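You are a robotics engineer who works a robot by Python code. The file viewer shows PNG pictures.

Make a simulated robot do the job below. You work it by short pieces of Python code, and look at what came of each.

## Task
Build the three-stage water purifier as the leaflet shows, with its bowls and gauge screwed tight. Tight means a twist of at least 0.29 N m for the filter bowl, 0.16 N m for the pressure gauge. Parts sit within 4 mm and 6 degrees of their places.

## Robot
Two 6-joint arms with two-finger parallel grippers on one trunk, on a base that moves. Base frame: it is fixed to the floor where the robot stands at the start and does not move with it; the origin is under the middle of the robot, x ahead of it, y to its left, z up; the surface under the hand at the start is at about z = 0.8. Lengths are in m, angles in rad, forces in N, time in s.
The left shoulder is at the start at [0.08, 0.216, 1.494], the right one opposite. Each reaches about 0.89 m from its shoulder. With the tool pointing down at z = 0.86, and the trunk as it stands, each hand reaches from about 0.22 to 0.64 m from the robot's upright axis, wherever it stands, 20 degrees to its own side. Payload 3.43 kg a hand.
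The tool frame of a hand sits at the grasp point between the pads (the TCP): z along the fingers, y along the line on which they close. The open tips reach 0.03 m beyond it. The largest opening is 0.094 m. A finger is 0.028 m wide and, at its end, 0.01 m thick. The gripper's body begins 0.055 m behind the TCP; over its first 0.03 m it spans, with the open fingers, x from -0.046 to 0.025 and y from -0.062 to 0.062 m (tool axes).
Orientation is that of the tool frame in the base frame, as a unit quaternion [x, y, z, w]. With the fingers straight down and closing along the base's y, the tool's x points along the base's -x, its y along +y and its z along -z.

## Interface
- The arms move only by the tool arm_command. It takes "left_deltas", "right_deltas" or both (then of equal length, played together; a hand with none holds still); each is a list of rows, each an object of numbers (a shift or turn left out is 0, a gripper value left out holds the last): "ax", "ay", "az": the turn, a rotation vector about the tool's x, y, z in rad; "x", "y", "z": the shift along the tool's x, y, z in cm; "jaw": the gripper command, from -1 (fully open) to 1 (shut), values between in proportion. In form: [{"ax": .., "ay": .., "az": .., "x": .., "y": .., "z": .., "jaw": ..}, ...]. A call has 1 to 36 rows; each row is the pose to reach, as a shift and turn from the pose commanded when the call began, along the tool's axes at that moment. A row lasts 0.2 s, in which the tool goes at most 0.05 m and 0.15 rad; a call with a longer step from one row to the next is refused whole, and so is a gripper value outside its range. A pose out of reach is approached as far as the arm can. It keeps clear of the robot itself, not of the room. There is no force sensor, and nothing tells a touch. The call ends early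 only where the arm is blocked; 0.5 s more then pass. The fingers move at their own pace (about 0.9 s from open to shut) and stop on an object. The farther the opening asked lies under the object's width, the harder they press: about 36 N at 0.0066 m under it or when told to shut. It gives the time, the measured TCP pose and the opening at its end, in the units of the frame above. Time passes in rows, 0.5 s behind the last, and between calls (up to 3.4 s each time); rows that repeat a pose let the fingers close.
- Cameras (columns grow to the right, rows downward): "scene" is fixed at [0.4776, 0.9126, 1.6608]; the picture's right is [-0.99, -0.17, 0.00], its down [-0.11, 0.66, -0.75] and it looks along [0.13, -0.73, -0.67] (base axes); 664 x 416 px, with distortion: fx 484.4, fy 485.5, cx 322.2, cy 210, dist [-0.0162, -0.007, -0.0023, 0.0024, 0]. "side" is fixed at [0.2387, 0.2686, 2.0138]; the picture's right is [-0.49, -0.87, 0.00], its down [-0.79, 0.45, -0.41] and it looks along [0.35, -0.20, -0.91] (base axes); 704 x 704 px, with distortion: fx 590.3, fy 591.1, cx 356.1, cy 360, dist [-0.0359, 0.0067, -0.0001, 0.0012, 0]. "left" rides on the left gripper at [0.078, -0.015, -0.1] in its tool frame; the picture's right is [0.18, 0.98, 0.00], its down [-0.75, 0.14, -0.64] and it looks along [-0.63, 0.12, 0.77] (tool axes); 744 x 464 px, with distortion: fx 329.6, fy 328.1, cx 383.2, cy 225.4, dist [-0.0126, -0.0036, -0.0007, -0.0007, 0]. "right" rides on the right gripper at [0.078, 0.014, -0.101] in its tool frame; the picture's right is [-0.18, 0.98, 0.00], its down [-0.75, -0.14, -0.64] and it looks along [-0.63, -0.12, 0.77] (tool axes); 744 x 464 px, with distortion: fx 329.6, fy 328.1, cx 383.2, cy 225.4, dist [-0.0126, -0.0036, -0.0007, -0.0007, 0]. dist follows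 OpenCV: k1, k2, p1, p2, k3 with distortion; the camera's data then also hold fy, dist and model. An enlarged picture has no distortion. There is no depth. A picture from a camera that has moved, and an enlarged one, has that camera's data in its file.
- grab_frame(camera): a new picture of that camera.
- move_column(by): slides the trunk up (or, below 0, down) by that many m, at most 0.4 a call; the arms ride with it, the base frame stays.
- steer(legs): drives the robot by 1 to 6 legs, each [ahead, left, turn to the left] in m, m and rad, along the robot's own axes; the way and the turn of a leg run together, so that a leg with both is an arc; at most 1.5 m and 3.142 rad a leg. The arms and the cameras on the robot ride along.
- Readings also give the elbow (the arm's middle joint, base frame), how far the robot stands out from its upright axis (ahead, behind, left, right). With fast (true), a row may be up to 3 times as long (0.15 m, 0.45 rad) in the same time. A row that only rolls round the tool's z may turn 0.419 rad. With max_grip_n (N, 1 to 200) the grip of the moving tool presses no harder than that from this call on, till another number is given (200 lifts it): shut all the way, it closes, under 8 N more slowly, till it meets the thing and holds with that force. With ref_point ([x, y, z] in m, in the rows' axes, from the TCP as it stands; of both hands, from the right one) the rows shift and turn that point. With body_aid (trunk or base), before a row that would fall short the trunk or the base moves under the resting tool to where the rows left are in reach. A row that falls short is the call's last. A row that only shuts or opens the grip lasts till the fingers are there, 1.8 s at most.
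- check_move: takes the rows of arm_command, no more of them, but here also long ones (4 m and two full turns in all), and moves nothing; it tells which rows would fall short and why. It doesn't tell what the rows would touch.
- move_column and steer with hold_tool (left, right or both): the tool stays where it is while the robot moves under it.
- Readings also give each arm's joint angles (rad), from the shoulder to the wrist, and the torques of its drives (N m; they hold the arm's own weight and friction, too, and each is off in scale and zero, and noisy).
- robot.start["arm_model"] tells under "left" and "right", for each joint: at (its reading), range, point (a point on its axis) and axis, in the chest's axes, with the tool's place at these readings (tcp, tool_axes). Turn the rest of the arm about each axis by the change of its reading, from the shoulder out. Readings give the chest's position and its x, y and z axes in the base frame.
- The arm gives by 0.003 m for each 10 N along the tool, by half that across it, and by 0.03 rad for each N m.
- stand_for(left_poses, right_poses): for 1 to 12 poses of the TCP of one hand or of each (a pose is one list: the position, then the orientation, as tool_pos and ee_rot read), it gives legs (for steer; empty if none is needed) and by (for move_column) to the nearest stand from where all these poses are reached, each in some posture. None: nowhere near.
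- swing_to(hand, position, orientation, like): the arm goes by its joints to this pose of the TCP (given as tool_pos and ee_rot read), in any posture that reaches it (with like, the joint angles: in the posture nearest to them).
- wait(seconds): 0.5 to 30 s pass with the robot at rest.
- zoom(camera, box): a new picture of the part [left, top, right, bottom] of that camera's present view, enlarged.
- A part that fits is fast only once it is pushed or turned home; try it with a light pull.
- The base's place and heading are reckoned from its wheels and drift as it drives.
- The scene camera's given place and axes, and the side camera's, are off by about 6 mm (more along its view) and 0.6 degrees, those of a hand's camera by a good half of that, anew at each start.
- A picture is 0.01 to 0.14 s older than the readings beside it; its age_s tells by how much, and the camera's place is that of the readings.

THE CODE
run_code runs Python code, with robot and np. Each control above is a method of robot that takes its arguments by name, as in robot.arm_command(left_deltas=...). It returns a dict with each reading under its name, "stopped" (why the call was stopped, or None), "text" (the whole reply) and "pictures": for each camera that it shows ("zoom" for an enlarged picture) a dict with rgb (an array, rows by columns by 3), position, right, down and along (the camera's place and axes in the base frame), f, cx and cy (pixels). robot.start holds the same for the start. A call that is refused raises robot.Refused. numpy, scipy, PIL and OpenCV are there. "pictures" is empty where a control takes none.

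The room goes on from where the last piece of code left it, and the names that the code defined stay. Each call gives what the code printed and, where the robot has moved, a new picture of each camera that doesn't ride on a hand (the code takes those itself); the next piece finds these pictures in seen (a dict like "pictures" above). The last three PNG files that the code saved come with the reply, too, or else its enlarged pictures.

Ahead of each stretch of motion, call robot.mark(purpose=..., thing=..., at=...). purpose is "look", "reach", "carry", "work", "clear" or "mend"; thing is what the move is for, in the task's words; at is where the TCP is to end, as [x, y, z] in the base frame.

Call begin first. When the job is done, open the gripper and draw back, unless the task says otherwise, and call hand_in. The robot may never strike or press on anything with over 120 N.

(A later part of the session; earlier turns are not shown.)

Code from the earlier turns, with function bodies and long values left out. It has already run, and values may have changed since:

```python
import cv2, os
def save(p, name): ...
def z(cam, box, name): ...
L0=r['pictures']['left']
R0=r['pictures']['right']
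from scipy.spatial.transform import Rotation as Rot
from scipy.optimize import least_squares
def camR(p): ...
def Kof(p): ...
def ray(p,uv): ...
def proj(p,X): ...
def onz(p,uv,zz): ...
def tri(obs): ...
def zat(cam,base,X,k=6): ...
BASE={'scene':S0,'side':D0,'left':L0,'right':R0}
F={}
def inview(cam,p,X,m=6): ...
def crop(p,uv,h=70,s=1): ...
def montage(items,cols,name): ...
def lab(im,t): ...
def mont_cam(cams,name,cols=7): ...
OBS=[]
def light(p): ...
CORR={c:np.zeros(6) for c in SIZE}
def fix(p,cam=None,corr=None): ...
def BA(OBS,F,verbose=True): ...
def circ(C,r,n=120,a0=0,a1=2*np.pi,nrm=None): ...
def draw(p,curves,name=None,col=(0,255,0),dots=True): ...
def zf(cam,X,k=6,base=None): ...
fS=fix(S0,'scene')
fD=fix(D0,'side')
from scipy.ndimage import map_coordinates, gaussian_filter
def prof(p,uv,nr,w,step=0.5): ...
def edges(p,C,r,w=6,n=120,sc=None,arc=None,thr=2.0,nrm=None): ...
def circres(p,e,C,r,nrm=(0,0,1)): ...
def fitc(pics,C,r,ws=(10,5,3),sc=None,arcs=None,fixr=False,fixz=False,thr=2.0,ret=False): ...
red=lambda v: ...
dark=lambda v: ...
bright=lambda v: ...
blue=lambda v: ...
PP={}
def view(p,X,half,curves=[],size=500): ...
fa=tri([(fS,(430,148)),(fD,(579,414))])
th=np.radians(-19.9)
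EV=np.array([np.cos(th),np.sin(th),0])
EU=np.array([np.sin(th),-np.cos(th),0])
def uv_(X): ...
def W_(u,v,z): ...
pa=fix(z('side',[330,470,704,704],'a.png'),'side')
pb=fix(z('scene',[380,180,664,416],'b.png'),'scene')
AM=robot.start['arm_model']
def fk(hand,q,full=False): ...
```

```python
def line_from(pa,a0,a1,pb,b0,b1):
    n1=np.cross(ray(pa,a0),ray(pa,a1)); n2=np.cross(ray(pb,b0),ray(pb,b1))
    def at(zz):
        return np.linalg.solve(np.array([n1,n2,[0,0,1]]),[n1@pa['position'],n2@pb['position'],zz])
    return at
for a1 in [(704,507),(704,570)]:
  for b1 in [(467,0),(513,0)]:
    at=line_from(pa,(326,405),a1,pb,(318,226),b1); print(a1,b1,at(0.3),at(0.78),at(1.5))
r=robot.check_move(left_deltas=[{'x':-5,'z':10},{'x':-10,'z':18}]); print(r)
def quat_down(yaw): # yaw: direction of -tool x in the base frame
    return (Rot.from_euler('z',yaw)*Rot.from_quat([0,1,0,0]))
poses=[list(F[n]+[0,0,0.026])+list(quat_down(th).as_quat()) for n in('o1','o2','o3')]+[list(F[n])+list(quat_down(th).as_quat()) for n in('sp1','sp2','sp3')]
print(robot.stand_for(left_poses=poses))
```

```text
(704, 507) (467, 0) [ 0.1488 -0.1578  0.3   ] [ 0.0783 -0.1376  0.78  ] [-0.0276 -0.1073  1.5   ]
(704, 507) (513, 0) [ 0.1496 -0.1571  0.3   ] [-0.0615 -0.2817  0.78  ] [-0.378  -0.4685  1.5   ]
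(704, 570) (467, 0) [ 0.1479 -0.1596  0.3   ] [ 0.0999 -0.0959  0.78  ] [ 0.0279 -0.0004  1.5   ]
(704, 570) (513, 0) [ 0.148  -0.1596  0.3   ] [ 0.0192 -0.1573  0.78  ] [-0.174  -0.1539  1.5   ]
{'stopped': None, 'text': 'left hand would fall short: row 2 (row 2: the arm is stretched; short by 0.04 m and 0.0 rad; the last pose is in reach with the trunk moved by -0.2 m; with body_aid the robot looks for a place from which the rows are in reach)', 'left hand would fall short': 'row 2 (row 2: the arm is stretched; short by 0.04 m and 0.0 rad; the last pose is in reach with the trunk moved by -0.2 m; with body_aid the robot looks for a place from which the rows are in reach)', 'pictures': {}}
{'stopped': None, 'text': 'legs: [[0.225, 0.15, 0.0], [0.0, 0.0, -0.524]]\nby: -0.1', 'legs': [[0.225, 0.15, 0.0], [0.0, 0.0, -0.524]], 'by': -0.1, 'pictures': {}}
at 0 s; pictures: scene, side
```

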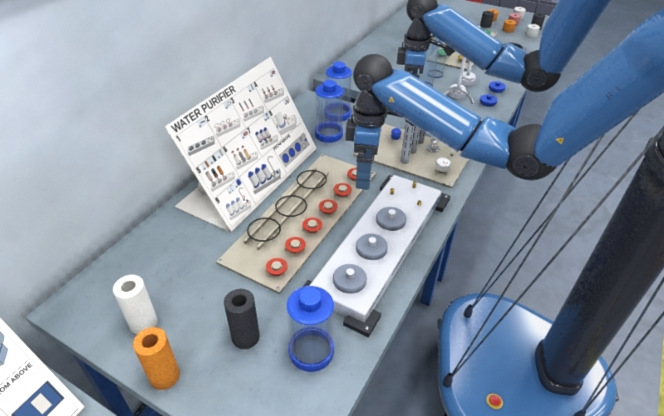

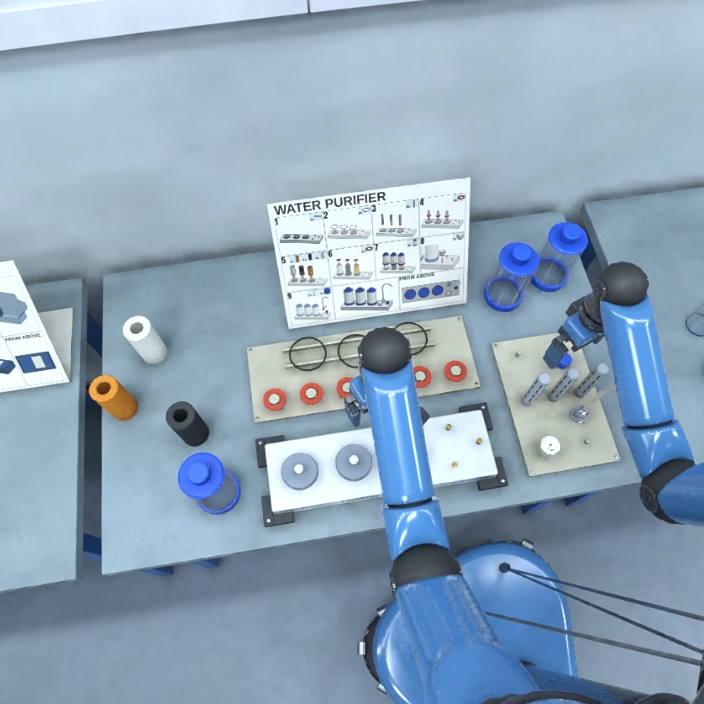

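```python
for zz in (0.93,0.95,0.97,0.99): print(uv_(onz(fS,(459,103),zz)))
print(uv_(np.array([0.3566,-0.3594,0.804])))
from scipy.spatial.transform import Slerp
LIM={h:np.array(AM[h]['range']) for h in AM}
JI=[0,1,3,4,5,6]
def ik(hand,P,R,q0):
    # P,R in chest frame
    q=np.array(q0,float)
    for it in range(60):
        p,r,pts,axs=fk(hand,q,True)
        e=np.r_[P-p,0.3*Rot.from_matrix(R@r.T).as_rotvec()]
        if np.linalg.norm(e)<1e-5: break
        J=np.array([np.r_[np.cross(axs[i],p-pts[i]),0.3*axs[i]] for i in JI]).T
        dq=np.linalg.solve(J.T@J+1e-5*np.eye(6),J.T@e); m=np.abs(dq).max()
        if m>0.3: dq*=0.3/m
        q[JI]+=dq
    return q,np.linalg.norm(e)
def margin(hand,q):
    m=np.minimum(q-LIM[hand][:,0],LIM[hand][:,1]-q); m[2]=9
    m[3]=min(m[3],q[3]-0.218)
    return m
def Rd(yaw_deg=0,tilt_deg=0,roll_deg=0):
    # world orientation: yaw from the table's normal (to the left +), fingers tilted away by tilt, rolled round tool z
    return (Rot.from_euler('z',th+np.radians(yaw_deg))*Rot.from_euler('y',-np.radians(tilt_deg))*Rot.from_quat([0,1,0,0])*Rot.from_euler('z',np.radians(roll_deg))).as_matrix()
def test(hand,stand,poses,q0=None):
    u,v,hd,zc=stand; Rc=Rot.from_euler('z',th+np.radians(hd)).as_matrix(); Pc=W_(u,v,zc)
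    q=np.array(AM[hand]['at'] if q0 is None else q0)
    for n,P,R in poses:
        q,e=ik(hand,Rc.T@(P-Pc),Rc.T@R,q); m=margin(hand,q)
        pts=fk(hand,q,True)[2]
        print(f'{n:10s} err {e:.3f} margin {m.min():.2f} (j{m.argmin()+1}) q',q.round(2),'elbow',uv_(Rc@pts[3]+Pc).round(3))
F['sp3']=F['sp1']+2*(F['sp2']-F['sp1'])
def at(n,zz): return np.r_[F[n][:2],zz]
for zc in (1.452,):
  test('left',(-0.13,0.135,0,zc),[(n,at(n,0.845),Rd(0)) for n in('o1','o2','o3')]+[(n,at(n,zz),Rd(0)) for n in('sp1','sp2','sp3') for zz in (0.868,0.92)]+[('park',W_(-.62,.33,1.0),Rd(50))])
for zc in (1.452,1.50):
  test('right',(-0.13,0.135,0,zc),[(n,at(n,0.92),Rd(60)) for n in('tu1','tu2','tu3')]+[(n,at(n,zz),Rd(60)) for n in('sp1','sp2','sp3') for zz in (1.0,1.025)]+[(n,at(n,0.846),Rd(30)) for n in ('g4','g5','g6')])
```

```text
[0.3003 0.4217 0.93  ]
[0.2641 0.4139 0.95  ]
[0.2279 0.406  0.97  ]
[0.1916 0.3982 0.99  ]
[0.2166 0.4576 0.804 ]
o1         err 0.000 margin 0.56 (j6) q [-0.    0.36  0.    1.09  0.   -1.45  0.  ] elbow [-0.346  0.376  1.126]
o2         err 0.000 margin 0.56 (j6) q [-0.23  0.37  0.    1.08  0.   -1.44  0.23] elbow [-0.308  0.374  1.127]
o3         err 0.000 margin 0.51 (j4) q [-0.46  0.58  0.    0.73  0.   -1.31  0.46] elbow [-0.245  0.42   1.168]
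sp1        err 0.000 margin 0.42 (j6) q [ 0.24 -0.4   0.    1.99  0.   -1.59 -0.24] elbow [-0.321  0.112  1.104]
sp1        err 0.000 margin 0.25 (j6) q [ 0.24 -0.4   0.    2.15  0.   -1.75 -0.24] elbow [-0.321  0.111  1.104]
sp2        err 0.000 margin 0.41 (j6) q [-0.28 -0.39  0.    1.98  0.   -1.59  0.28] elbow [-0.374  0.116  1.103]
sp2        err 0.000 margin 0.25 (j6) q [-0.28 -0.39  0.    2.15  0.   -1.76  0.28] elbow [-0.375  0.115  1.103]
sp3        err 0.000 margin 0.38 (j6) q [-0.69 -0.24  0.    1.87  0.   -1.63  0.69] elbow [-0.378  0.175  1.092]
sp3        err 0.000 margin 0.21 (j6) q [-0.69 -0.24  0.    2.03  0.   -1.79  0.69] elbow [-0.378  0.176  1.091]
park       err 0.000 margin -0.05 (j6) q [ 1.17 -0.1   0.    2.16 -0.   -2.06 -0.3 ] elbow [-0.346  0.215  1.088]
tu1        err 0.000 margin 0.21 (j6) q [ 0.09 -0.18  0.    1.98  0.   -1.8  -1.14] elbow [0.083 0.186 1.089]
tu2        err 0.000 margin 0.21 (j6) q [ 0.28 -0.16  0.    1.96 -0.   -1.8  -1.33] elbow [0.08  0.195 1.088]
tu3        err 0.000 margin 0.20 (j6) q [ 0.47 -0.09  0.    1.89 -0.   -1.8  -1.52] elbow [0.088 0.219 1.088]
sp1        err 0.000 margin 0.16 (j6) q [-1.17  0.51  0.    1.34  0.   -1.85  0.12] elbow [-0.106  0.297  1.153]
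sp1        err 0.000 margin 0.09 (j6) q [-1.17  0.52  0.    1.4   0.   -1.92  0.12] elbow [-0.11   0.299  1.156]
sp2        err 0.000 margin 0.01 (j6) q [-1.06  0.23  0.    1.76  0.   -1.99  0.02] elbow [-0.019  0.273  1.108]
sp2        err 0.000 margin -0.06 (j6) q [-1.06  0.26  0.    1.81  0.   -2.07  0.02] elbow [-0.026  0.277  1.111]
sp3        err 0.000 margin -0.05 (j6) q [-0.9  -0.    0.    2.06  0.   -2.06 -0.15] elbow [0.058 0.237 1.09 ]
sp3        err 0.000 margin -0.13 (j6) q [-0.9   0.02  0.    2.11  0.   -2.14 -0.15] elbow [0.05  0.243 1.091]
g4         err 0.000 margin 0.55 (j6) q [-0.63  0.34  0.    1.12  0.   -1.46  0.11] elbow [-0.006  0.34   1.123]
g5         err 0.000 margin 0.49 (j6) q [-0.48  0.2   0.    1.32  0.   -1.52 -0.05] elbow [0.035 0.312 1.105]
g6         err 0.000 margin 0.46 (j6) q [-0.3   0.11  0.    1.43  0.   -1.55 -0.23] elbow [0.063 0.289 1.096]
tu1        err 0.000 margin 0.36 (j6) q [ 0.09 -0.19  0.    1.83  0.   -1.65 -1.14] elbow [0.083 0.184 1.137]
tu2        err 0.000 margin 0.36 (j6) q [ 0.28 -0.16  0.    1.81 -0.   -1.65 -1.33] elbow [0.079 0.193 1.137]
tu3        err 0.000 margin 0.35 (j6) q [ 0.47 -0.09  0.    1.75 -0.   -1.65 -1.52] elbow [0.087 0.218 1.136]
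sp1        err 0.000 margin 0.30 (j6) q [-1.17  0.49  0.    1.22  0.   -1.71  0.12] elbow [-0.102  0.295  1.198]
sp1        err 0.000 margin 0.22 (j6) q [-1.17  0.5   0.    1.29  0.   -1.78  0.12] elbow [-0.103  0.296  1.199]
sp2        err 0.000 margin 0.16 (j6) q [-1.06  0.2   0.    1.65  0.   -1.85  0.02] elbow [-0.01   0.268  1.153]
sp2        err 0.000 margin 0.08 (j6) q [-1.06  0.22  0.    1.71  0.   -1.93  0.02] elbow [-0.014  0.27   1.154]
sp3        err 0.000 margin 0.10 (j6) q [-0.9  -0.04  0.    1.95  0.   -1.9  -0.15] elbow [0.069 0.228 1.137]
sp3        err 0.000 margin 0.02 (j6) q [-0.9  -0.03  0.    2.01  0.   -1.98 -0.15] elbow [0.064 0.232 1.137]
g4         err 0.000 margin 0.65 (j4) q [-0.63  0.4   0.    0.87  0.   -1.27  0.11] elbow [-0.018  0.356  1.181]
g5         err 0.000 margin 0.66 (j6) q [-0.48  0.24  0.    1.11  0.   -1.35 -0.05] elbow [0.029 0.324 1.157]
g6         err 0.000 margin 0.62 (j6) q [-0.3   0.14  0.    1.24  0.   -1.38 -0.23] elbow [0.06  0.3   1.147]
at 0 s; pictures: none, as the robot has not moved
```

```python
def leg_to(cur,tgt):
    # (x,y,heading) each
    dth=tgt[2]-cur[2]; c,s=np.cos(cur[2]),np.sin(cur[2])
    d=np.array([[c,s],[-s,c]])@(np.array(tgt[:2])-np.array(cur[:2]))
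    if abs(dth)<1e-6: return [float(d[0]),float(d[1]),0.0]
    V=np.array([[np.sin(dth),-(1-np.cos(dth))],[1-np.cos(dth),np.sin(dth)]])/dth
    a=np.linalg.solve(V,d); return [float(a[0]),float(a[1]),float(dth)]
T=W_(-0.13,0.135,0)
leg=leg_to((0,0,0),(T[0],T[1],th)); print(leg,T)
robot.mark(purpose='reach',thing='O-ring',at=[float(x) for x in at('o3',0.845)])
r=robot.steer(legs=[leg]); print(r['text'])
r=robot.move_column(by=-0.04); print(r['text']); LAST=r
```

```text
[0.15621599264522287, 0.10524638808323729, -0.34732052114687156] [0.1712 0.0763 0.    ]
t: 2.6
left_tool_pos: [0.6849, -0.05, 1.0304]
left_ee_rot: [0.172, 0.985, 0.0, -0.001]
left_gripper_width: 0.0939
left_joint angles: [-0.344, 0.367, 0.0, 1.536, 0.0, -1.902, 0.344]
left_joint torques: [0.29, 17.04, 0.81, 7.91, 0.21, -0.1, 0.12]
left_elbow: [0.444, 0.1478, 1.1674]
right_tool_pos: [0.4786, -0.3745, 1.0316]
right_ee_rot: [0.171, 0.985, 0.0, -0.001]
right_gripper_width: 0.094
right_joint angles: [0.279, 0.11, 0.0, 1.894, 0.0, -2.004, -0.279]
right_joint torques: [-0.72, 10.06, 0.34, 6.72, -0.08, -0.07, 0.05]
right_elbow: [0.2291, -0.1979, 1.1375]
trunk travel left (down, up): [-0.825, 0.015]
robot x, y, heading: [0.1673, 0.0769, -0.347]
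stands out: [0.579, 0.393, 0.366, 0.382]
chest position: [0.1682, 0.0763, 1.4932]
chest axes: [[0.9407, -0.3392, -0.0012], [0.3392, 0.9407, -0.0002], [0.0012, -0.0002, 1.0]]
t: 3.7
left_tool_pos: [0.6827, -0.0502, 0.993]
left_ee_rot: [0.172, 0.985, 0.0, 0.0]
left_gripper_width: 0.0939
left_joint angles: [-0.344, 0.367, 0.0, 1.532, 0.0, -1.897, 0.344]
left_joint torques: [0.39, 16.44, 0.85, 7.9, 0.16, 0.06, 0.14]
left_elbow: [0.4417, 0.1497, 1.1318]
right_tool_pos: [0.4764, -0.3744, 0.9915]
right_ee_rot: [0.171, 0.985, 0.0, 0.0]
right_gripper_width: 0.094
right_joint angles: [0.279, 0.108, 0.0, 1.888, 0.0, -1.997, -0.279]
right_joint torques: [0.1, 9.45, 0.02, 7.03, -0.11, 0.02, 0.05]
right_elbow: [0.2292, -0.1972, 1.0997]
trunk travel left (down, up): [-0.785, 0.055]
robot x, y, heading: [0.1672, 0.0768, -0.347]
stands out: [0.578, 0.393, 0.366, 0.383]
chest position: [0.1672, 0.0768, 1.4552]
chest axes: [[0.9407, -0.3393, 0.0001], [0.3393, 0.9407, 0.0], [-0.0001, 0.0001, 1.0]]
at 4 s; pictures: scene, side
```

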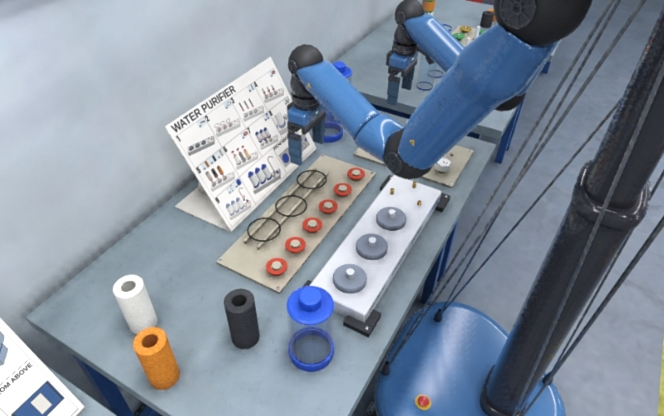

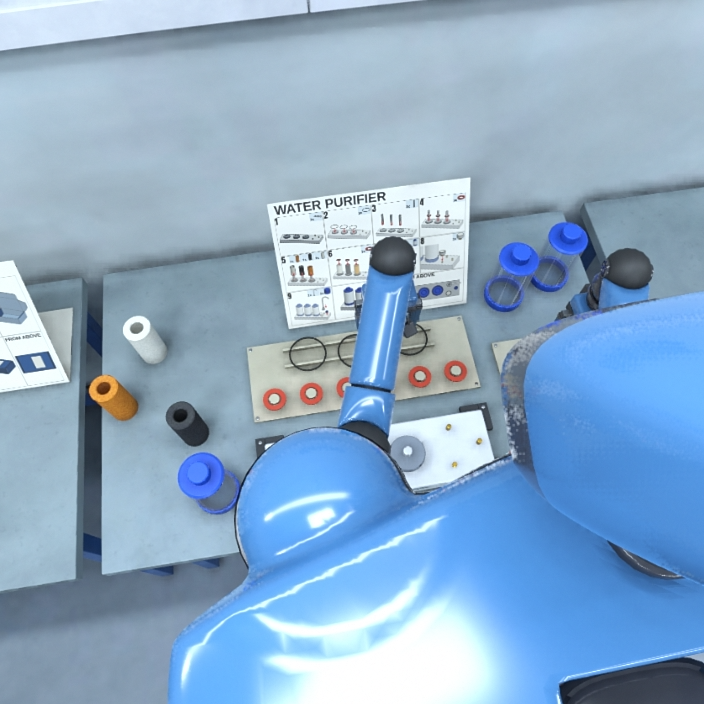

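```python
r=robot.grab_frame(camera='left'); print(r['text']); L1=r['pictures']['left']
R1=robot.grab_frame(camera='right')['pictures']['right']
def pose(r,h): return np.array(r[h+'_tool_pos'],float),Rot.from_quat(r[h+'_ee_rot']).as_matrix()
for h,p,rr in [('left',L0,robot.start),('left',L1,LAST),('right',R0,robot.start),('right',R1,LAST)]:
    P,R=pose(rr,h); print(h,R.T@(p['position']-P),(R.T@camR(p)).round(4).tolist())
    Pf,Rf=fk(h,rr[h+'_joint angles']); Rc=np.array(rr['chest axes']).T; Pf=Rc@Pf+rr['chest position']; Rf=Rc@Rf
    print('   fk',Pf-P,Rf.T@(p['position']-Pf))
print(repr(LAST['left_tool_pos']),repr(LAST['left_ee_rot']),repr(LAST['left_joint angles']))
cur=[circ(F['G%d'%i],0.025,30) for i in range(1,7)]+[circ(F[n],0.042,40) for n in('o1','o2','o3')]+[circ(F[n],0.012,20) for n in('tu1','tu2','tu3')]
draw(fix(L1,'left'),cur,'a.png'); draw(fix(R1,'right'),cur,'b.png')
```

```text
taken
left [ 0.078  -0.0133 -0.0991] [[0.186, -0.7533, -0.6308], [0.9826, 0.1422, 0.1198], [-0.0006, -0.6421, 0.7666]]
   fk [-0.0006  0.0001 -0.0012] [ 0.0773 -0.0133 -0.1003]
left [ 0.0791 -0.0136 -0.1   ] [[0.1837, -0.7542, -0.6304], [0.983, 0.1391, 0.12], [-0.0028, -0.6418, 0.7669]]
   fk [ 0.001  -0.0012 -0.0002] [ 0.0802 -0.0129 -0.1003]
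right [ 0.0765  0.0127 -0.1017] [[-0.1809, -0.7528, -0.6329], [0.9835, -0.1387, -0.1161], [-0.0004, -0.6435, 0.7655]]
   fk [ 0.0004 -0.0001  0.0006] [ 0.0767  0.013  -0.1013]
right [ 0.0757  0.014  -0.1001] [[-0.185, -0.7537, -0.6306], [0.9827, -0.1414, -0.1192], [0.0007, -0.6418, 0.7669]]
   fk [ 0.0011 -0.0012 -0.    ] [ 0.0773  0.0146 -0.1001]
[0.6827, -0.0502, 0.993] [0.172, 0.985, 0.0, 0.0] [-0.344, 0.367, 0.0, 1.532, 0.0, -1.897, 0.344]
at 4 s; pictures: a.png, b.png
```

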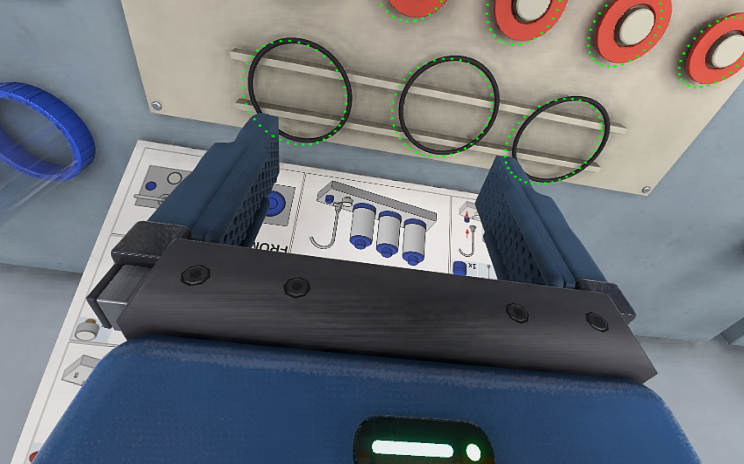

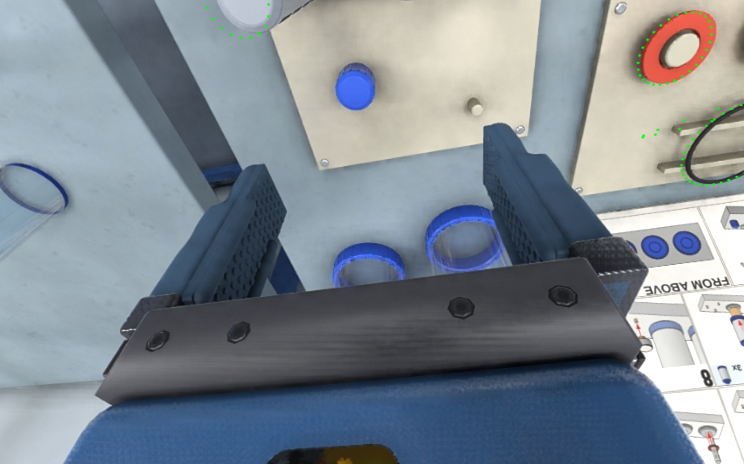

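```python
def ortho(R):
    U,S,Vt=np.linalg.svd(R); return U@Vt
# nominal camera-in-tool
XN={}
a=np.radians(10.6); 
def nomR(s):
    rt=np.array([0.1845*s,0.9828,0]); al=np.array([-0.6308,0.1184*s,0.7668]); dn=np.cross(al,rt)
    return ortho(np.c_[rt,dn,al])
XN['left']=(np.array([0.0782,-0.0145,-0.1003]),nomR(1)); XN['right']=(np.array([0.0778,0.0143,-0.1008]),nomR(-1))
def intool(p,hand,X=None):
    t,R=X or XN[hand]; q=dict(p); q['position']=t; q['right'],q['down'],q['along']=R.T; return q
def seg(a,b,n=12): return np.linspace(a,b,n)
def fingercurves(w):
    c=[]
    for s in(-1,1):
        y=s*w/2
        c+=[seg([-.014,y,.03],[.014,y,.03]),seg([.014,y,.03],[.014,y,0.]),seg([-.014,y,.03],[-.014,y,0.]),seg([.014,y,.03],[.014,y+s*.01,.03],5)]
    return c
FT={}
ims=[]
for h,b in(('left',L1),('right',R1)):
    for s in(-1,1):
        p=zat(h,b,proj(intool(b,h),[0.004,s*0.049,0.022]),6); FT[h,s]=p
        ims.append(draw(intool(p,h),fingercurves(0.094)))
montage(ims,2,'a.png')
```

```text
at 4 s; pictures: a.png
```

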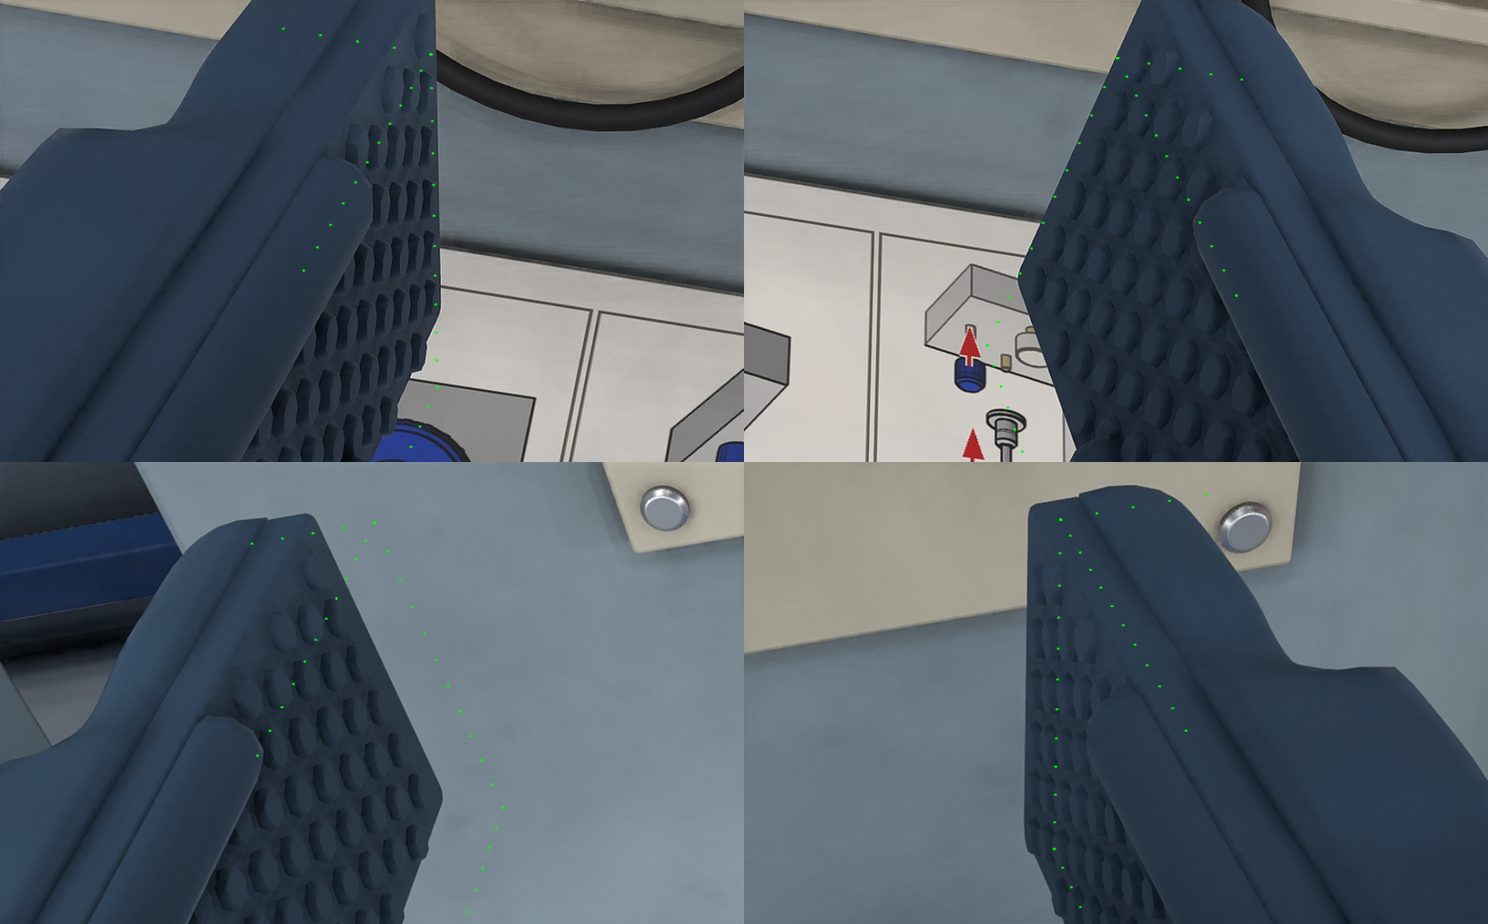

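```python
ims=[]
for h,b in(('left',L1),('right',R1)):
    for s in(-1,1):
        p=zat(h,b,proj(intool(b,h),[0.004,s*0.049,0.031]),6); FT[h,s]=p
        ims.append(p['rgb'])
montage(ims,2,'a.png'); print(ims[0].shape)
```

```text
(462, 744, 3)
at 4 s; pictures: a.png
```

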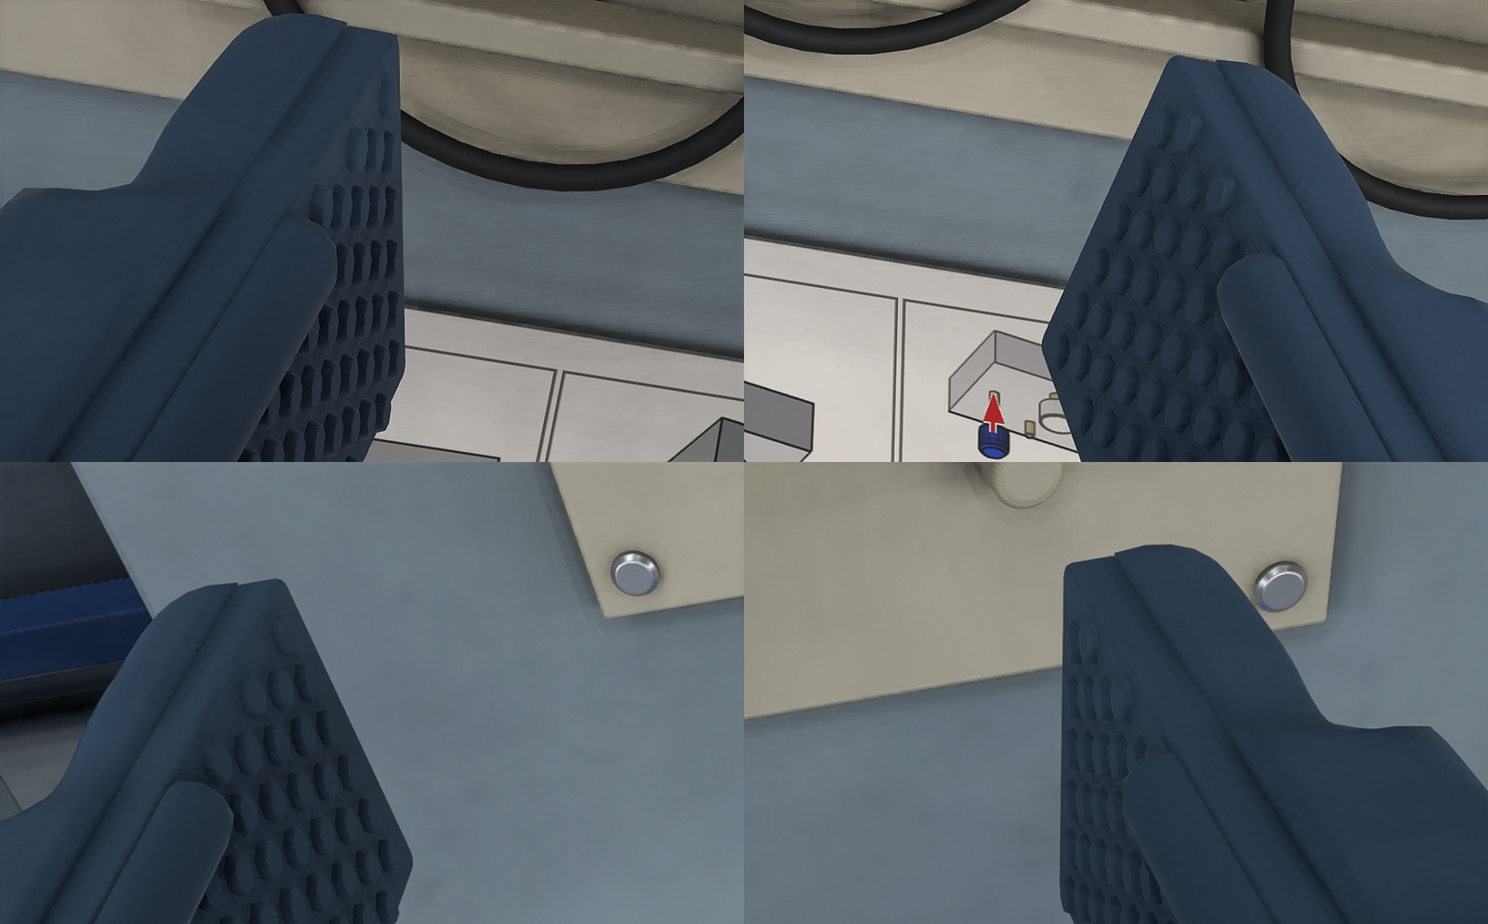

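```python
TIP={'left':[(-1,1,(399,35)),(-1,-1,(406,375)),(1,1,(427,54)),(1,-1,(297,343))],'right':[(-1,1,(283,116)),(-1,-1,(414,400)),(1,1,(319,101)),(1,-1,(315,443))]}
def Xc(h,c):
    t,R=XN[h]; return t+R@c[:3], R@Rot.from_rotvec(c[3:]).as_matrix()
def tipres(h,c,hw,gap,zt=0.03):
    return np.concatenate([proj(intool(FT[h,s],h,Xc(h,c)),[sx*hw,s*gap,zt])-np.array(uv) for s,sx,uv in TIP[h]])
def res(x):
    return np.r_[tipres('left',x[:6],x[12],x[13])/2,tipres('right',x[6:12],x[12],x[13])/2,x[:3]/.003,x[3:6]/.005,x[6:9]/.003,x[9:12]/.005,(x[12]-.014)/.001,(x[13]-.0473)/.0005]
s=least_squares(res,np.r_[np.zeros(12),.014,.047],x_scale=.001); print(s.x[:6],s.x[6:12],s.x[12:],s.fun[:16].round(1)); print(np.sqrt(np.diag(np.linalg.inv(s.jac.T@s.jac))))
print(Xc('left',s.x[:6])[0],Xc('right',s.x[6:12])[0])
print(CORR)
```

```text
[-0.0012  0.0046  0.0013 -0.0048 -0.0015  0.0018] [ 0.0039  0.0007  0.0023  0.0028 -0.0008 -0.0054] [0.0138 0.0475] [ 0.2 -0.2  0.2  0.3  0.4 -1.  -0.9  1.2 -0.8 -0.7  0.5  1.   0.1  2.3  0.3 -2.7]
[0.0007 0.0007 0.0013 0.0045 0.0043 0.0018 0.0007 0.0007 0.0013 0.0045 0.0043 0.0018 0.0001 0.0004]
[ 0.0737 -0.0149 -0.1022] [ 0.0751  0.0177 -0.0995]
{'scene': array([ 0.0021,  0.0023, -0.0006, -0.004 ,  0.002 , -0.0066]), 'side': array([-0.0017, -0.003 , -0.0039, -0.0058,  0.004 , -0.0041]), 'left': array([-0.0026,  0.0011, -0.0004, -0.005 , -0.0027,  0.0001]), 'right': array([ 0.0014, -0.002 , -0.0003, -0.001 ,  0.0018,  0.    ])}
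at 4 s; pictures: none, as the robot has not moved
```

```python
V={}; PRI={}; FAC=[]   # variables, priors (mean, sigma), factors (keys, fn, tag)
def var(k,val,sig=None,mean=None):
    V[k]=np.array(val,float).ravel().copy()
    if sig is not None: PRI[k]=(V[k].copy() if mean is None else np.array(mean,float),np.ones(len(V[k]))*np.array(sig,float))
def rv(a): return cv2.Rodrigues(np.array(a,float).reshape(3,1))[0]
def Rz(a): c,s=np.cos(a),np.sin(a); return np.array([[c,-s,0],[s,c,0],[0,0,1.]])
for c in('scene','side'): var('X'+c,CORR[c],[.004,.004,.007,.007,.007,.007],np.zeros(6))
var('Xleft',s.x[:6],[.003,.003,.004,.005,.005,.005],np.zeros(6)); var('Xright',s.x[6:12],[.003,.003,.004,.005,.005,.005],np.zeros(6))
var('fing',[.014,.0474,0.03],[.0005,.0004,.0005])
STAND={0:np.zeros(3),1:np.array([0.1672,0.0768,0.])}
var('odo0',np.zeros(6),1e-6); var('odo1',np.zeros(6),[.01,.01,.0004,.0005,.0005,.02])
SH={}
def toolread(r,h,p=None):
    P,R=pose(r,h); Pf,Rf=fk(h,r[h+'_joint angles']); Rc=ortho(np.array(r['chest axes']).T); Pf=Rc@Pf+r['chest position']; Rf=Rc@Rf
    Ps=[P,Pf]; Rs=[R,Rf]
    if p is not None:
        R3=camR(p)@XN[h][1].T; Rs.append(R3); Ps.append(np.array(p['position'])-Rf@XN[h][0])
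    return np.mean(Ps,0),ortho(np.mean(Rs,0))
def addshot(h,r,p,stand):
    P,R=toolread(r,h,p); k='sh%d'%len(SH); SH[k]=dict(hand=h,P=P,R=R,stand=stand,pic=p,key=k,raw=r)
    var(k,np.zeros(6),[.0006]*3+[.0012]*3); return k
def o2w(o,st,P,R):
    Ro=rv(o[3:]); return Ro@(P-STAND[st])+STAND[st]+o[:3],Ro@R
def camkeys(k):
    if k in('scene','side'):
        b=BASE[k]; R=camR(b); P=np.array(b['position'])
        return ['X'+k],(lambda c:(P+R@c[:3],R@rv(c[3:])))
    S=SH[k]; h=S['hand']; t,Rx=XN[h]
    def f(o,d,c):
        P,R=o2w(o,S['stand'],S['P']+d[:3],S['R']@rv(d[3:]))
        return P+R@(t+Rx@c[:3]),R@Rx@rv(c[3:])
    return ['odo%d'%S['stand'],k,'X'+h],f
def wpic(k,p=None):
    ks,f=camkeys(k); P,R=f(*[V[a] for a in ks]); q=dict(p if p is not None else (BASE[k] if k in BASE else SH[k]['pic']))
    q['position']=P; q['right'],q['down'],q['along']=R.T; q['shot']=k; return q
def toolw(k):
    S=SH[k]; d=V[k]; return o2w(V['odo%d'%S['stand']],S['stand'],S['P']+d[:3],S['R']@rv(d[3:]))
def crays(p,e): 
    v=np.atleast_2d(ray(p,e))@camR(p); return v/v[:,2:3]
def addpoint(k,p,n,uv,sig):
    ks,f=camkeys(k); d=crays(p,uv)[0]; fo=p['f']
    if n not in V: var(n,F[n],0.1)
    def fn(*a):
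        P,R=f(*a[:-1]); c=(a[-1]-P)@R; return (c[:2]/c[2]-d[:2])*fo/sig
    FAC.append((ks+[n],fn,(k,n)))
def addcirc(k,p,n,e,rk,dz=0.0,sig=1.0,nmax=24):
    # rk: (var,index) of the radius; dz: number or (var,index)
    if len(e)<4: return
    e=e[np.linspace(0,len(e)-1,min(nmax,len(e))).astype(int)]
    ks,f=camkeys(k); d=crays(p,e)
    def rho(d,P,R,C,T):
        zz=C[2]+(T[dz[1]] if isinstance(dz,tuple) else dz)
        v=d@R.T; X=P+v*((zz-P[2])/v[:,2])[:,None]
        return np.hypot(X[:,0]-C[0],X[:,1]-C[1])-T[rk[1]]
    P,R=f(*[V[a] for a in ks]); r0=rho(d,P,R,V[n],V[rk[0]]); h=1/p['f']
    w=1/np.hypot(rho(d+[h,0,0],P,R,V[n],V[rk[0]])-r0,rho(d+[0,h,0],P,R,V[n],V[rk[0]])-r0)/sig
    def fn(*a):
        P,R=f(*a[:-2]); return rho(d,P,R,a[-2],a[-1])*w
    FAC.append((ks+[n,rk[0]],fn,(k,n)))
def solve(free=None,iters=5,facs=None):
    facs=FAC if facs is None else facs
    keys=[k for k in V if (free is None or k in free)]; off={}; N=0
    for k in keys: off[k]=N; N+=len(V[k])
    facs=[f for f in facs if any(k in off for k in f[0])]
    for it in range(iters):
        H=np.eye(N)*1e-2; g=np.zeros(N)
        for k in keys:
            if k in PRI:
                m,sg=PRI[k]; i=np.arange(off[k],off[k]+len(m)); H[i,i]+=1/sg**2; g[i]+=(V[k]-m)/sg**2
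        for ks,fn,tag in facs:
            a=[V[k] for k in ks]; r0=fn(*a); J=[]; idx=[]
            for j,k in enumerate(ks):
                if k not in off: continue
                for i in range(len(a[j])):
                    b=list(a); x=a[j].copy(); x[i]+=1e-6; b[j]=x; J.append((fn(*b)-r0)/1e-6); idx.append(off[k]+i)
            J=np.array(J).T; w=1/(1+(r0/(2.0 if it>0 else 8.0))**2)
            H[np.ix_(idx,idx)]+=J.T@(J*w[:,None]); g[idx]+=J.T@(w*r0)
        dx=-np.linalg.solve(H,g)
        for k in keys: V[k]=V[k]+dx[off[k]:off[k]+len(V[k])]
        if np.abs(dx).max()<2e-5 and it>0: break
    sd=np.sqrt(np.diag(np.linalg.inv(H)))
    return {k:sd[off[k]:off[k]+len(V[k])] for k in keys}
def report(shot=None,thr=0):
    out=[]
    for ks,fn,tag in FAC:
        if shot is not None and tag[0]!=shot: continue
        r=fn(*[V[k] for k in ks]); m=np.median(np.abs(r))
        if m>=thr: out.append(f'{tag[0]}/{tag[1]}:{m:.1f}')
    print(' '.join(out))
for h in('left','right'):
    FAC.append((['X'+h,'fing'],(lambda h:(lambda c,f:tipres(h,c,f[0],f[1],f[2])/3))(h),('tip',h)))
kL0=addshot('left',robot.start,L0,0); kR0=addshot('right',robot.start,R0,0)
kL1=addshot('left',LAST,L1,1); kR1=addshot('right',LAST,R1,1)
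for cam,p,n,uv,sg in OBS:
    if n.startswith('tu') or n in('t2c','t2d','sp3') : continue
    addpoint({'left':kL0,'right':kR0}.get(cam,cam),p,n,uv,sg*1.2)
sd=solve()
for k in ['Xscene','Xside','Xleft','Xright','fing','t1a','t1c','t2b','sp1','sp2','g1','g6']: print(k,V[k],sd[k])
report(thr=1)
```

```text
Xscene [ 0.0002  0.0013 -0.0013 -0.0046  0.0012 -0.0019] [0.0028 0.0029 0.004  0.0025 0.0023 0.0028]
Xside [-0.0012 -0.0012 -0.0037 -0.0027  0.0017 -0.0002] [0.003  0.0031 0.0034 0.0026 0.0025 0.0019]
Xleft [-0.001   0.0045  0.0014 -0.005  -0.0026  0.0018] [0.0005 0.0007 0.0012 0.0035 0.0029 0.0018]
Xright [ 0.0029  0.0002  0.0022 -0.0018  0.0043 -0.0004] [0.0006 0.0007 0.0012 0.0036 0.0034 0.002 ]
fing [0.0138 0.0475 0.0301] [0.0001 0.0004 0.0005]
t1a [0.8445 0.1985 0.8075] [0.002  0.0016 0.0023]
t1c [ 0.6781 -0.2571  0.807 ] [0.0016 0.0011 0.0023]
t2b [ 0.3037 -0.1905  0.806 ] [0.0011 0.0013 0.0027]
sp1 [0.5341 0.2301 0.8672] [0.0011 0.0013 0.0017]
sp2 [0.4967 0.1268 0.867 ] [0.001  0.001  0.0018]
g1 [0.706  0.2045 0.8258] [0.0015 0.0014 0.0019]
g6 [ 0.5681 -0.1715  0.826 ] [0.0015 0.0016 0.0033]
at 4 s; pictures: none, as the robot has not moved
```

```python
var('Tor',[0.040],0.0005); var('Tg',[0.025,0.014,-0.004],[.0003,.0005,.001]); var('Tb',[0.035,0.037,-0.014],[.0003,.0003,.001])
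for n in('o1','o2','o3'): var(n,F[n]+[.003,.001,.0015],0.05)
for i in range(1,7): var('G%d'%i,np.r_[V['g%d'%i][:2],0.823],0.05)
for i in(1,2): var('B%d'%i,np.r_[V['sp%d'%i][:2],0.852],0.05)
var('B3',2*V['B2']-V['B1'],0.05)
def azim(p,C): d=np.array(C)-p['position']; return np.arctan2(d[1],d[0])
def notblue(p,e,rad=4):
    # drop edge points next to the robot's dark blue fingers or arm
    if len(e)==0: return e
    if '_b' not in p:
        g=gaussian_filter(p['rgb'].astype(np.float32),(1.5,1.5,0))
        m=((g[...,2]>1.55*g[...,0]+4)&(g[...,1]>1.2*g[...,0])).astype(np.uint8)
        p['_b']=cv2.dilate(m,np.ones((2*rad+1,2*rad+1),np.uint8))
    i=np.round(e).astype(int); H,W=p['_b'].shape
    return e[p['_b'][np.clip(i[:,1],0,H-1),np.clip(i[:,0],0,W-1)]==0]
def ringmid(p,C,w,n=90):
    X=circ(C,0.04,n); uv=proj(p,X); tg=np.gradient(uv,axis=0); tg/=np.linalg.norm(tg,axis=1)[:,None]; nr=np.c_[tg[:,1],-tg[:,0]]
    a=0.0021*p['f']/((np.array(C)-p['position'])@camR(p))[2]
    t,v,ok=prof(p,uv,nr,w+2*a+2); g=np.gradient(v.mean(-1),axis=1); out=[]
    for i in np.where(ok)[0]:
        best=(0,0)
        for m in range(max(2,int(3*a)),int(5.2*a)+2):
            sc=np.minimum(-g[i,:-m],g[i,m:]); sc2=np.where(sc>1.0,-g[i,:-m]+g[i,m:],0); j=sc2.argmax()
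            if sc2[j]>best[0]: best=(sc2[j],(t[j]+t[j+m])/2)
        if best[0]>0 and abs(best[1])<=w: out.append(uv[i]+nr[i]*best[1])
    return np.array(out).reshape(-1,2)
def detect(p,n,w):
    C=V[n]; a=azim(p,C); far=(a-1.3,a+1.3); near=(a+np.pi-1.2,a+np.pi+1.2); o=[]
    if n[0]=='o': o.append((ringmid(p,C,w),('Tor',0),0.0))
    if n[0]=='G':
        T=V['Tg']
        o.append((edges(p,C,T[0],w,40,red,far,6),('Tg',0),0.0))
        o.append((edges(p,C+[0,0,T[2]],T[0],w,40,red,near,6),('Tg',0),('Tg',2)))
    if n[0]=='B':
        T=V['Tb']; d=C-p['position']; tilt=np.arctan2(np.hypot(d[0],d[1]),-d[2])
        o.append((edges(p,C,T[0],w,60,bright,(a+np.pi-1.5,a+np.pi+1.5),0.7),('Tb',0),0.0))
        if w>5 or tilt>0.6: o.append((edges(p,C,T[0],w,30,dark,(a-0.7,a+0.7),3),('Tb',0),0.0))
    return [(notblue(p,e),rk,dz) for e,rk,dz in o]
def observe(k,items,ws=(14,7,4),free=None,sig=1.0):
    # items: list of (name, raw picture)
    n0=len(FAC)
    if free is None: free=[k,'odo%d'%SH[k]['stand']] if k in SH else [n for n,_ in items]
    for w in ws:
        del FAC[n0:]
        for n,p in items:
            q=wpic(k,p)
            for e,rk,dz in detect(q,n,w): addcirc(k,q,n,e,rk,dz,sig=sig*max(1,w/5))
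            for kk in('_g','_b'):
                if kk in q: p[kk]=q[kk]
        if free: solve(free,4)
def zk(k,X,kk=3):
    cam=k if k in BASE else SH[k]['hand']
    return zat(cam,wpic(k),X,kk)
for j,k in enumerate(['side','scene',kL0]):
    its=[(n,PP[n][j]) for n in('o1','o2','o3') if not(j==2 and n!='o2')]+[('G%d'%i,PP['g%d'%i][j]) for i in range(1,7) if not(j==0 and i==4)]+[('B1',PP['sp1'][j])]
    observe(k,its,(8,4),free=[n for n,_ in its] if j==0 else [])
    solve(iters=3)
observe('scene',[(n,zk('scene',V[n],6)) for n in('B2','B3')],(6,3),free=[]); observe('side',[('B3',zk('side',V['B3'],6))],(6,3),free=[]); solve(iters=3)
observe(kL1,[(n,L1) for n in('o1','o2','o3','G2','G3','G4')],(9,4,2))
observe(kL1,[(n,zk(kL1,V[n],2.8)) for n in('o1','o2','o3','G2','G3','G4')],(6,4))
observe(kR1,[(n,zk(kR1,V[n],2.8)) for n in('o3','G6')],(12,6,4),free=[kR1])
sd=solve()
def show(keys):
    for k in keys: print(k,V[k],sd.get(k))
show(['Xscene','Xside','Xleft','Xright','fing','odo1','Tor','Tg','Tb','o1','o2','o3','G1','G4','G6','B1','B2','B3',kL0,kL1,kR0,kR1]); report(thr=0.8)
```

```text
Xscene [ 0.0002  0.0003 -0.0014 -0.0052  0.0014 -0.0022] [0.0019 0.0017 0.0023 0.0012 0.0015 0.0016]
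Xside [-0.0009 -0.0002 -0.0035 -0.0022  0.0015 -0.    ] [0.0019 0.0021 0.002  0.0017 0.0016 0.0015]
Xleft [-0.0011  0.0045  0.0016 -0.0046 -0.0019  0.001 ] [0.0003 0.0004 0.0011 0.0016 0.0015 0.0013]
Xright [ 0.0026  0.0004  0.0021 -0.001   0.0063  0.0005] [0.0004 0.0005 0.0011 0.0023 0.002  0.0016]
fing [0.0137 0.0475 0.0301] [0.0001 0.0003 0.0005]
odo1 [-0.0005 -0.0002 -0.0001 -0.0001  0.0001 -0.0061] [0.0009 0.0011 0.0004 0.0005 0.0005 0.0015]
Tor [0.04] [0.0001]
Tg [ 0.0248  0.014  -0.0037] [0.0001 0.0005 0.0001]
Tb [ 0.035  0.037 -0.014] [0.0001 0.0003 0.001 ]
o1 [0.7659 0.0919 0.8205] [0.0011 0.0008 0.0014]
o2 [ 0.719  -0.0059  0.8204] [0.0011 0.0007 0.0014]
o3 [ 0.6867 -0.1242  0.8205] [0.001  0.0006 0.0014]
G1 [0.7061 0.2046 0.8221] [0.0011 0.0008 0.0014]
G4 [ 0.6233 -0.021   0.8223] [0.0009 0.0006 0.0014]
G6 [ 0.5682 -0.1714  0.8222] [0.0009 0.0006 0.0014]
B1 [0.5342 0.2303 0.8524] [0.0009 0.0008 0.0014]
B2 [0.4962 0.1265 0.852 ] [0.0008 0.0019 0.0023]
B3 [0.4583 0.0233 0.8523] [0.0008 0.0006 0.0014]
sh0 [-0.0001 -0.0001  0.     -0.0004  0.      0.0001] [0.0005 0.0005 0.0005 0.001  0.0011 0.0011]
sh2 [ 0.0001 -0.0001 -0.0003  0.0006 -0.0001 -0.0002] [0.0005 0.0005 0.0005 0.001  0.0011 0.0011]
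sh1 [ 0.0001  0.0001  0.0001 -0.0002 -0.0002  0.    ] [0.0005 0.0005 0.0005 0.0011 0.0012 0.0011]
sh3 [-0.0001  0.0001  0.0001 -0.0002  0.0001  0.    ] [0.0005 0.0005 0.0005 0.0011 0.0011 0.0011]
sh0/sp2:0.8 sh2/G2:0.8
at 4 s; pictures: 139_zoom.png, 140_zoom.png, 141_zoom.png
```

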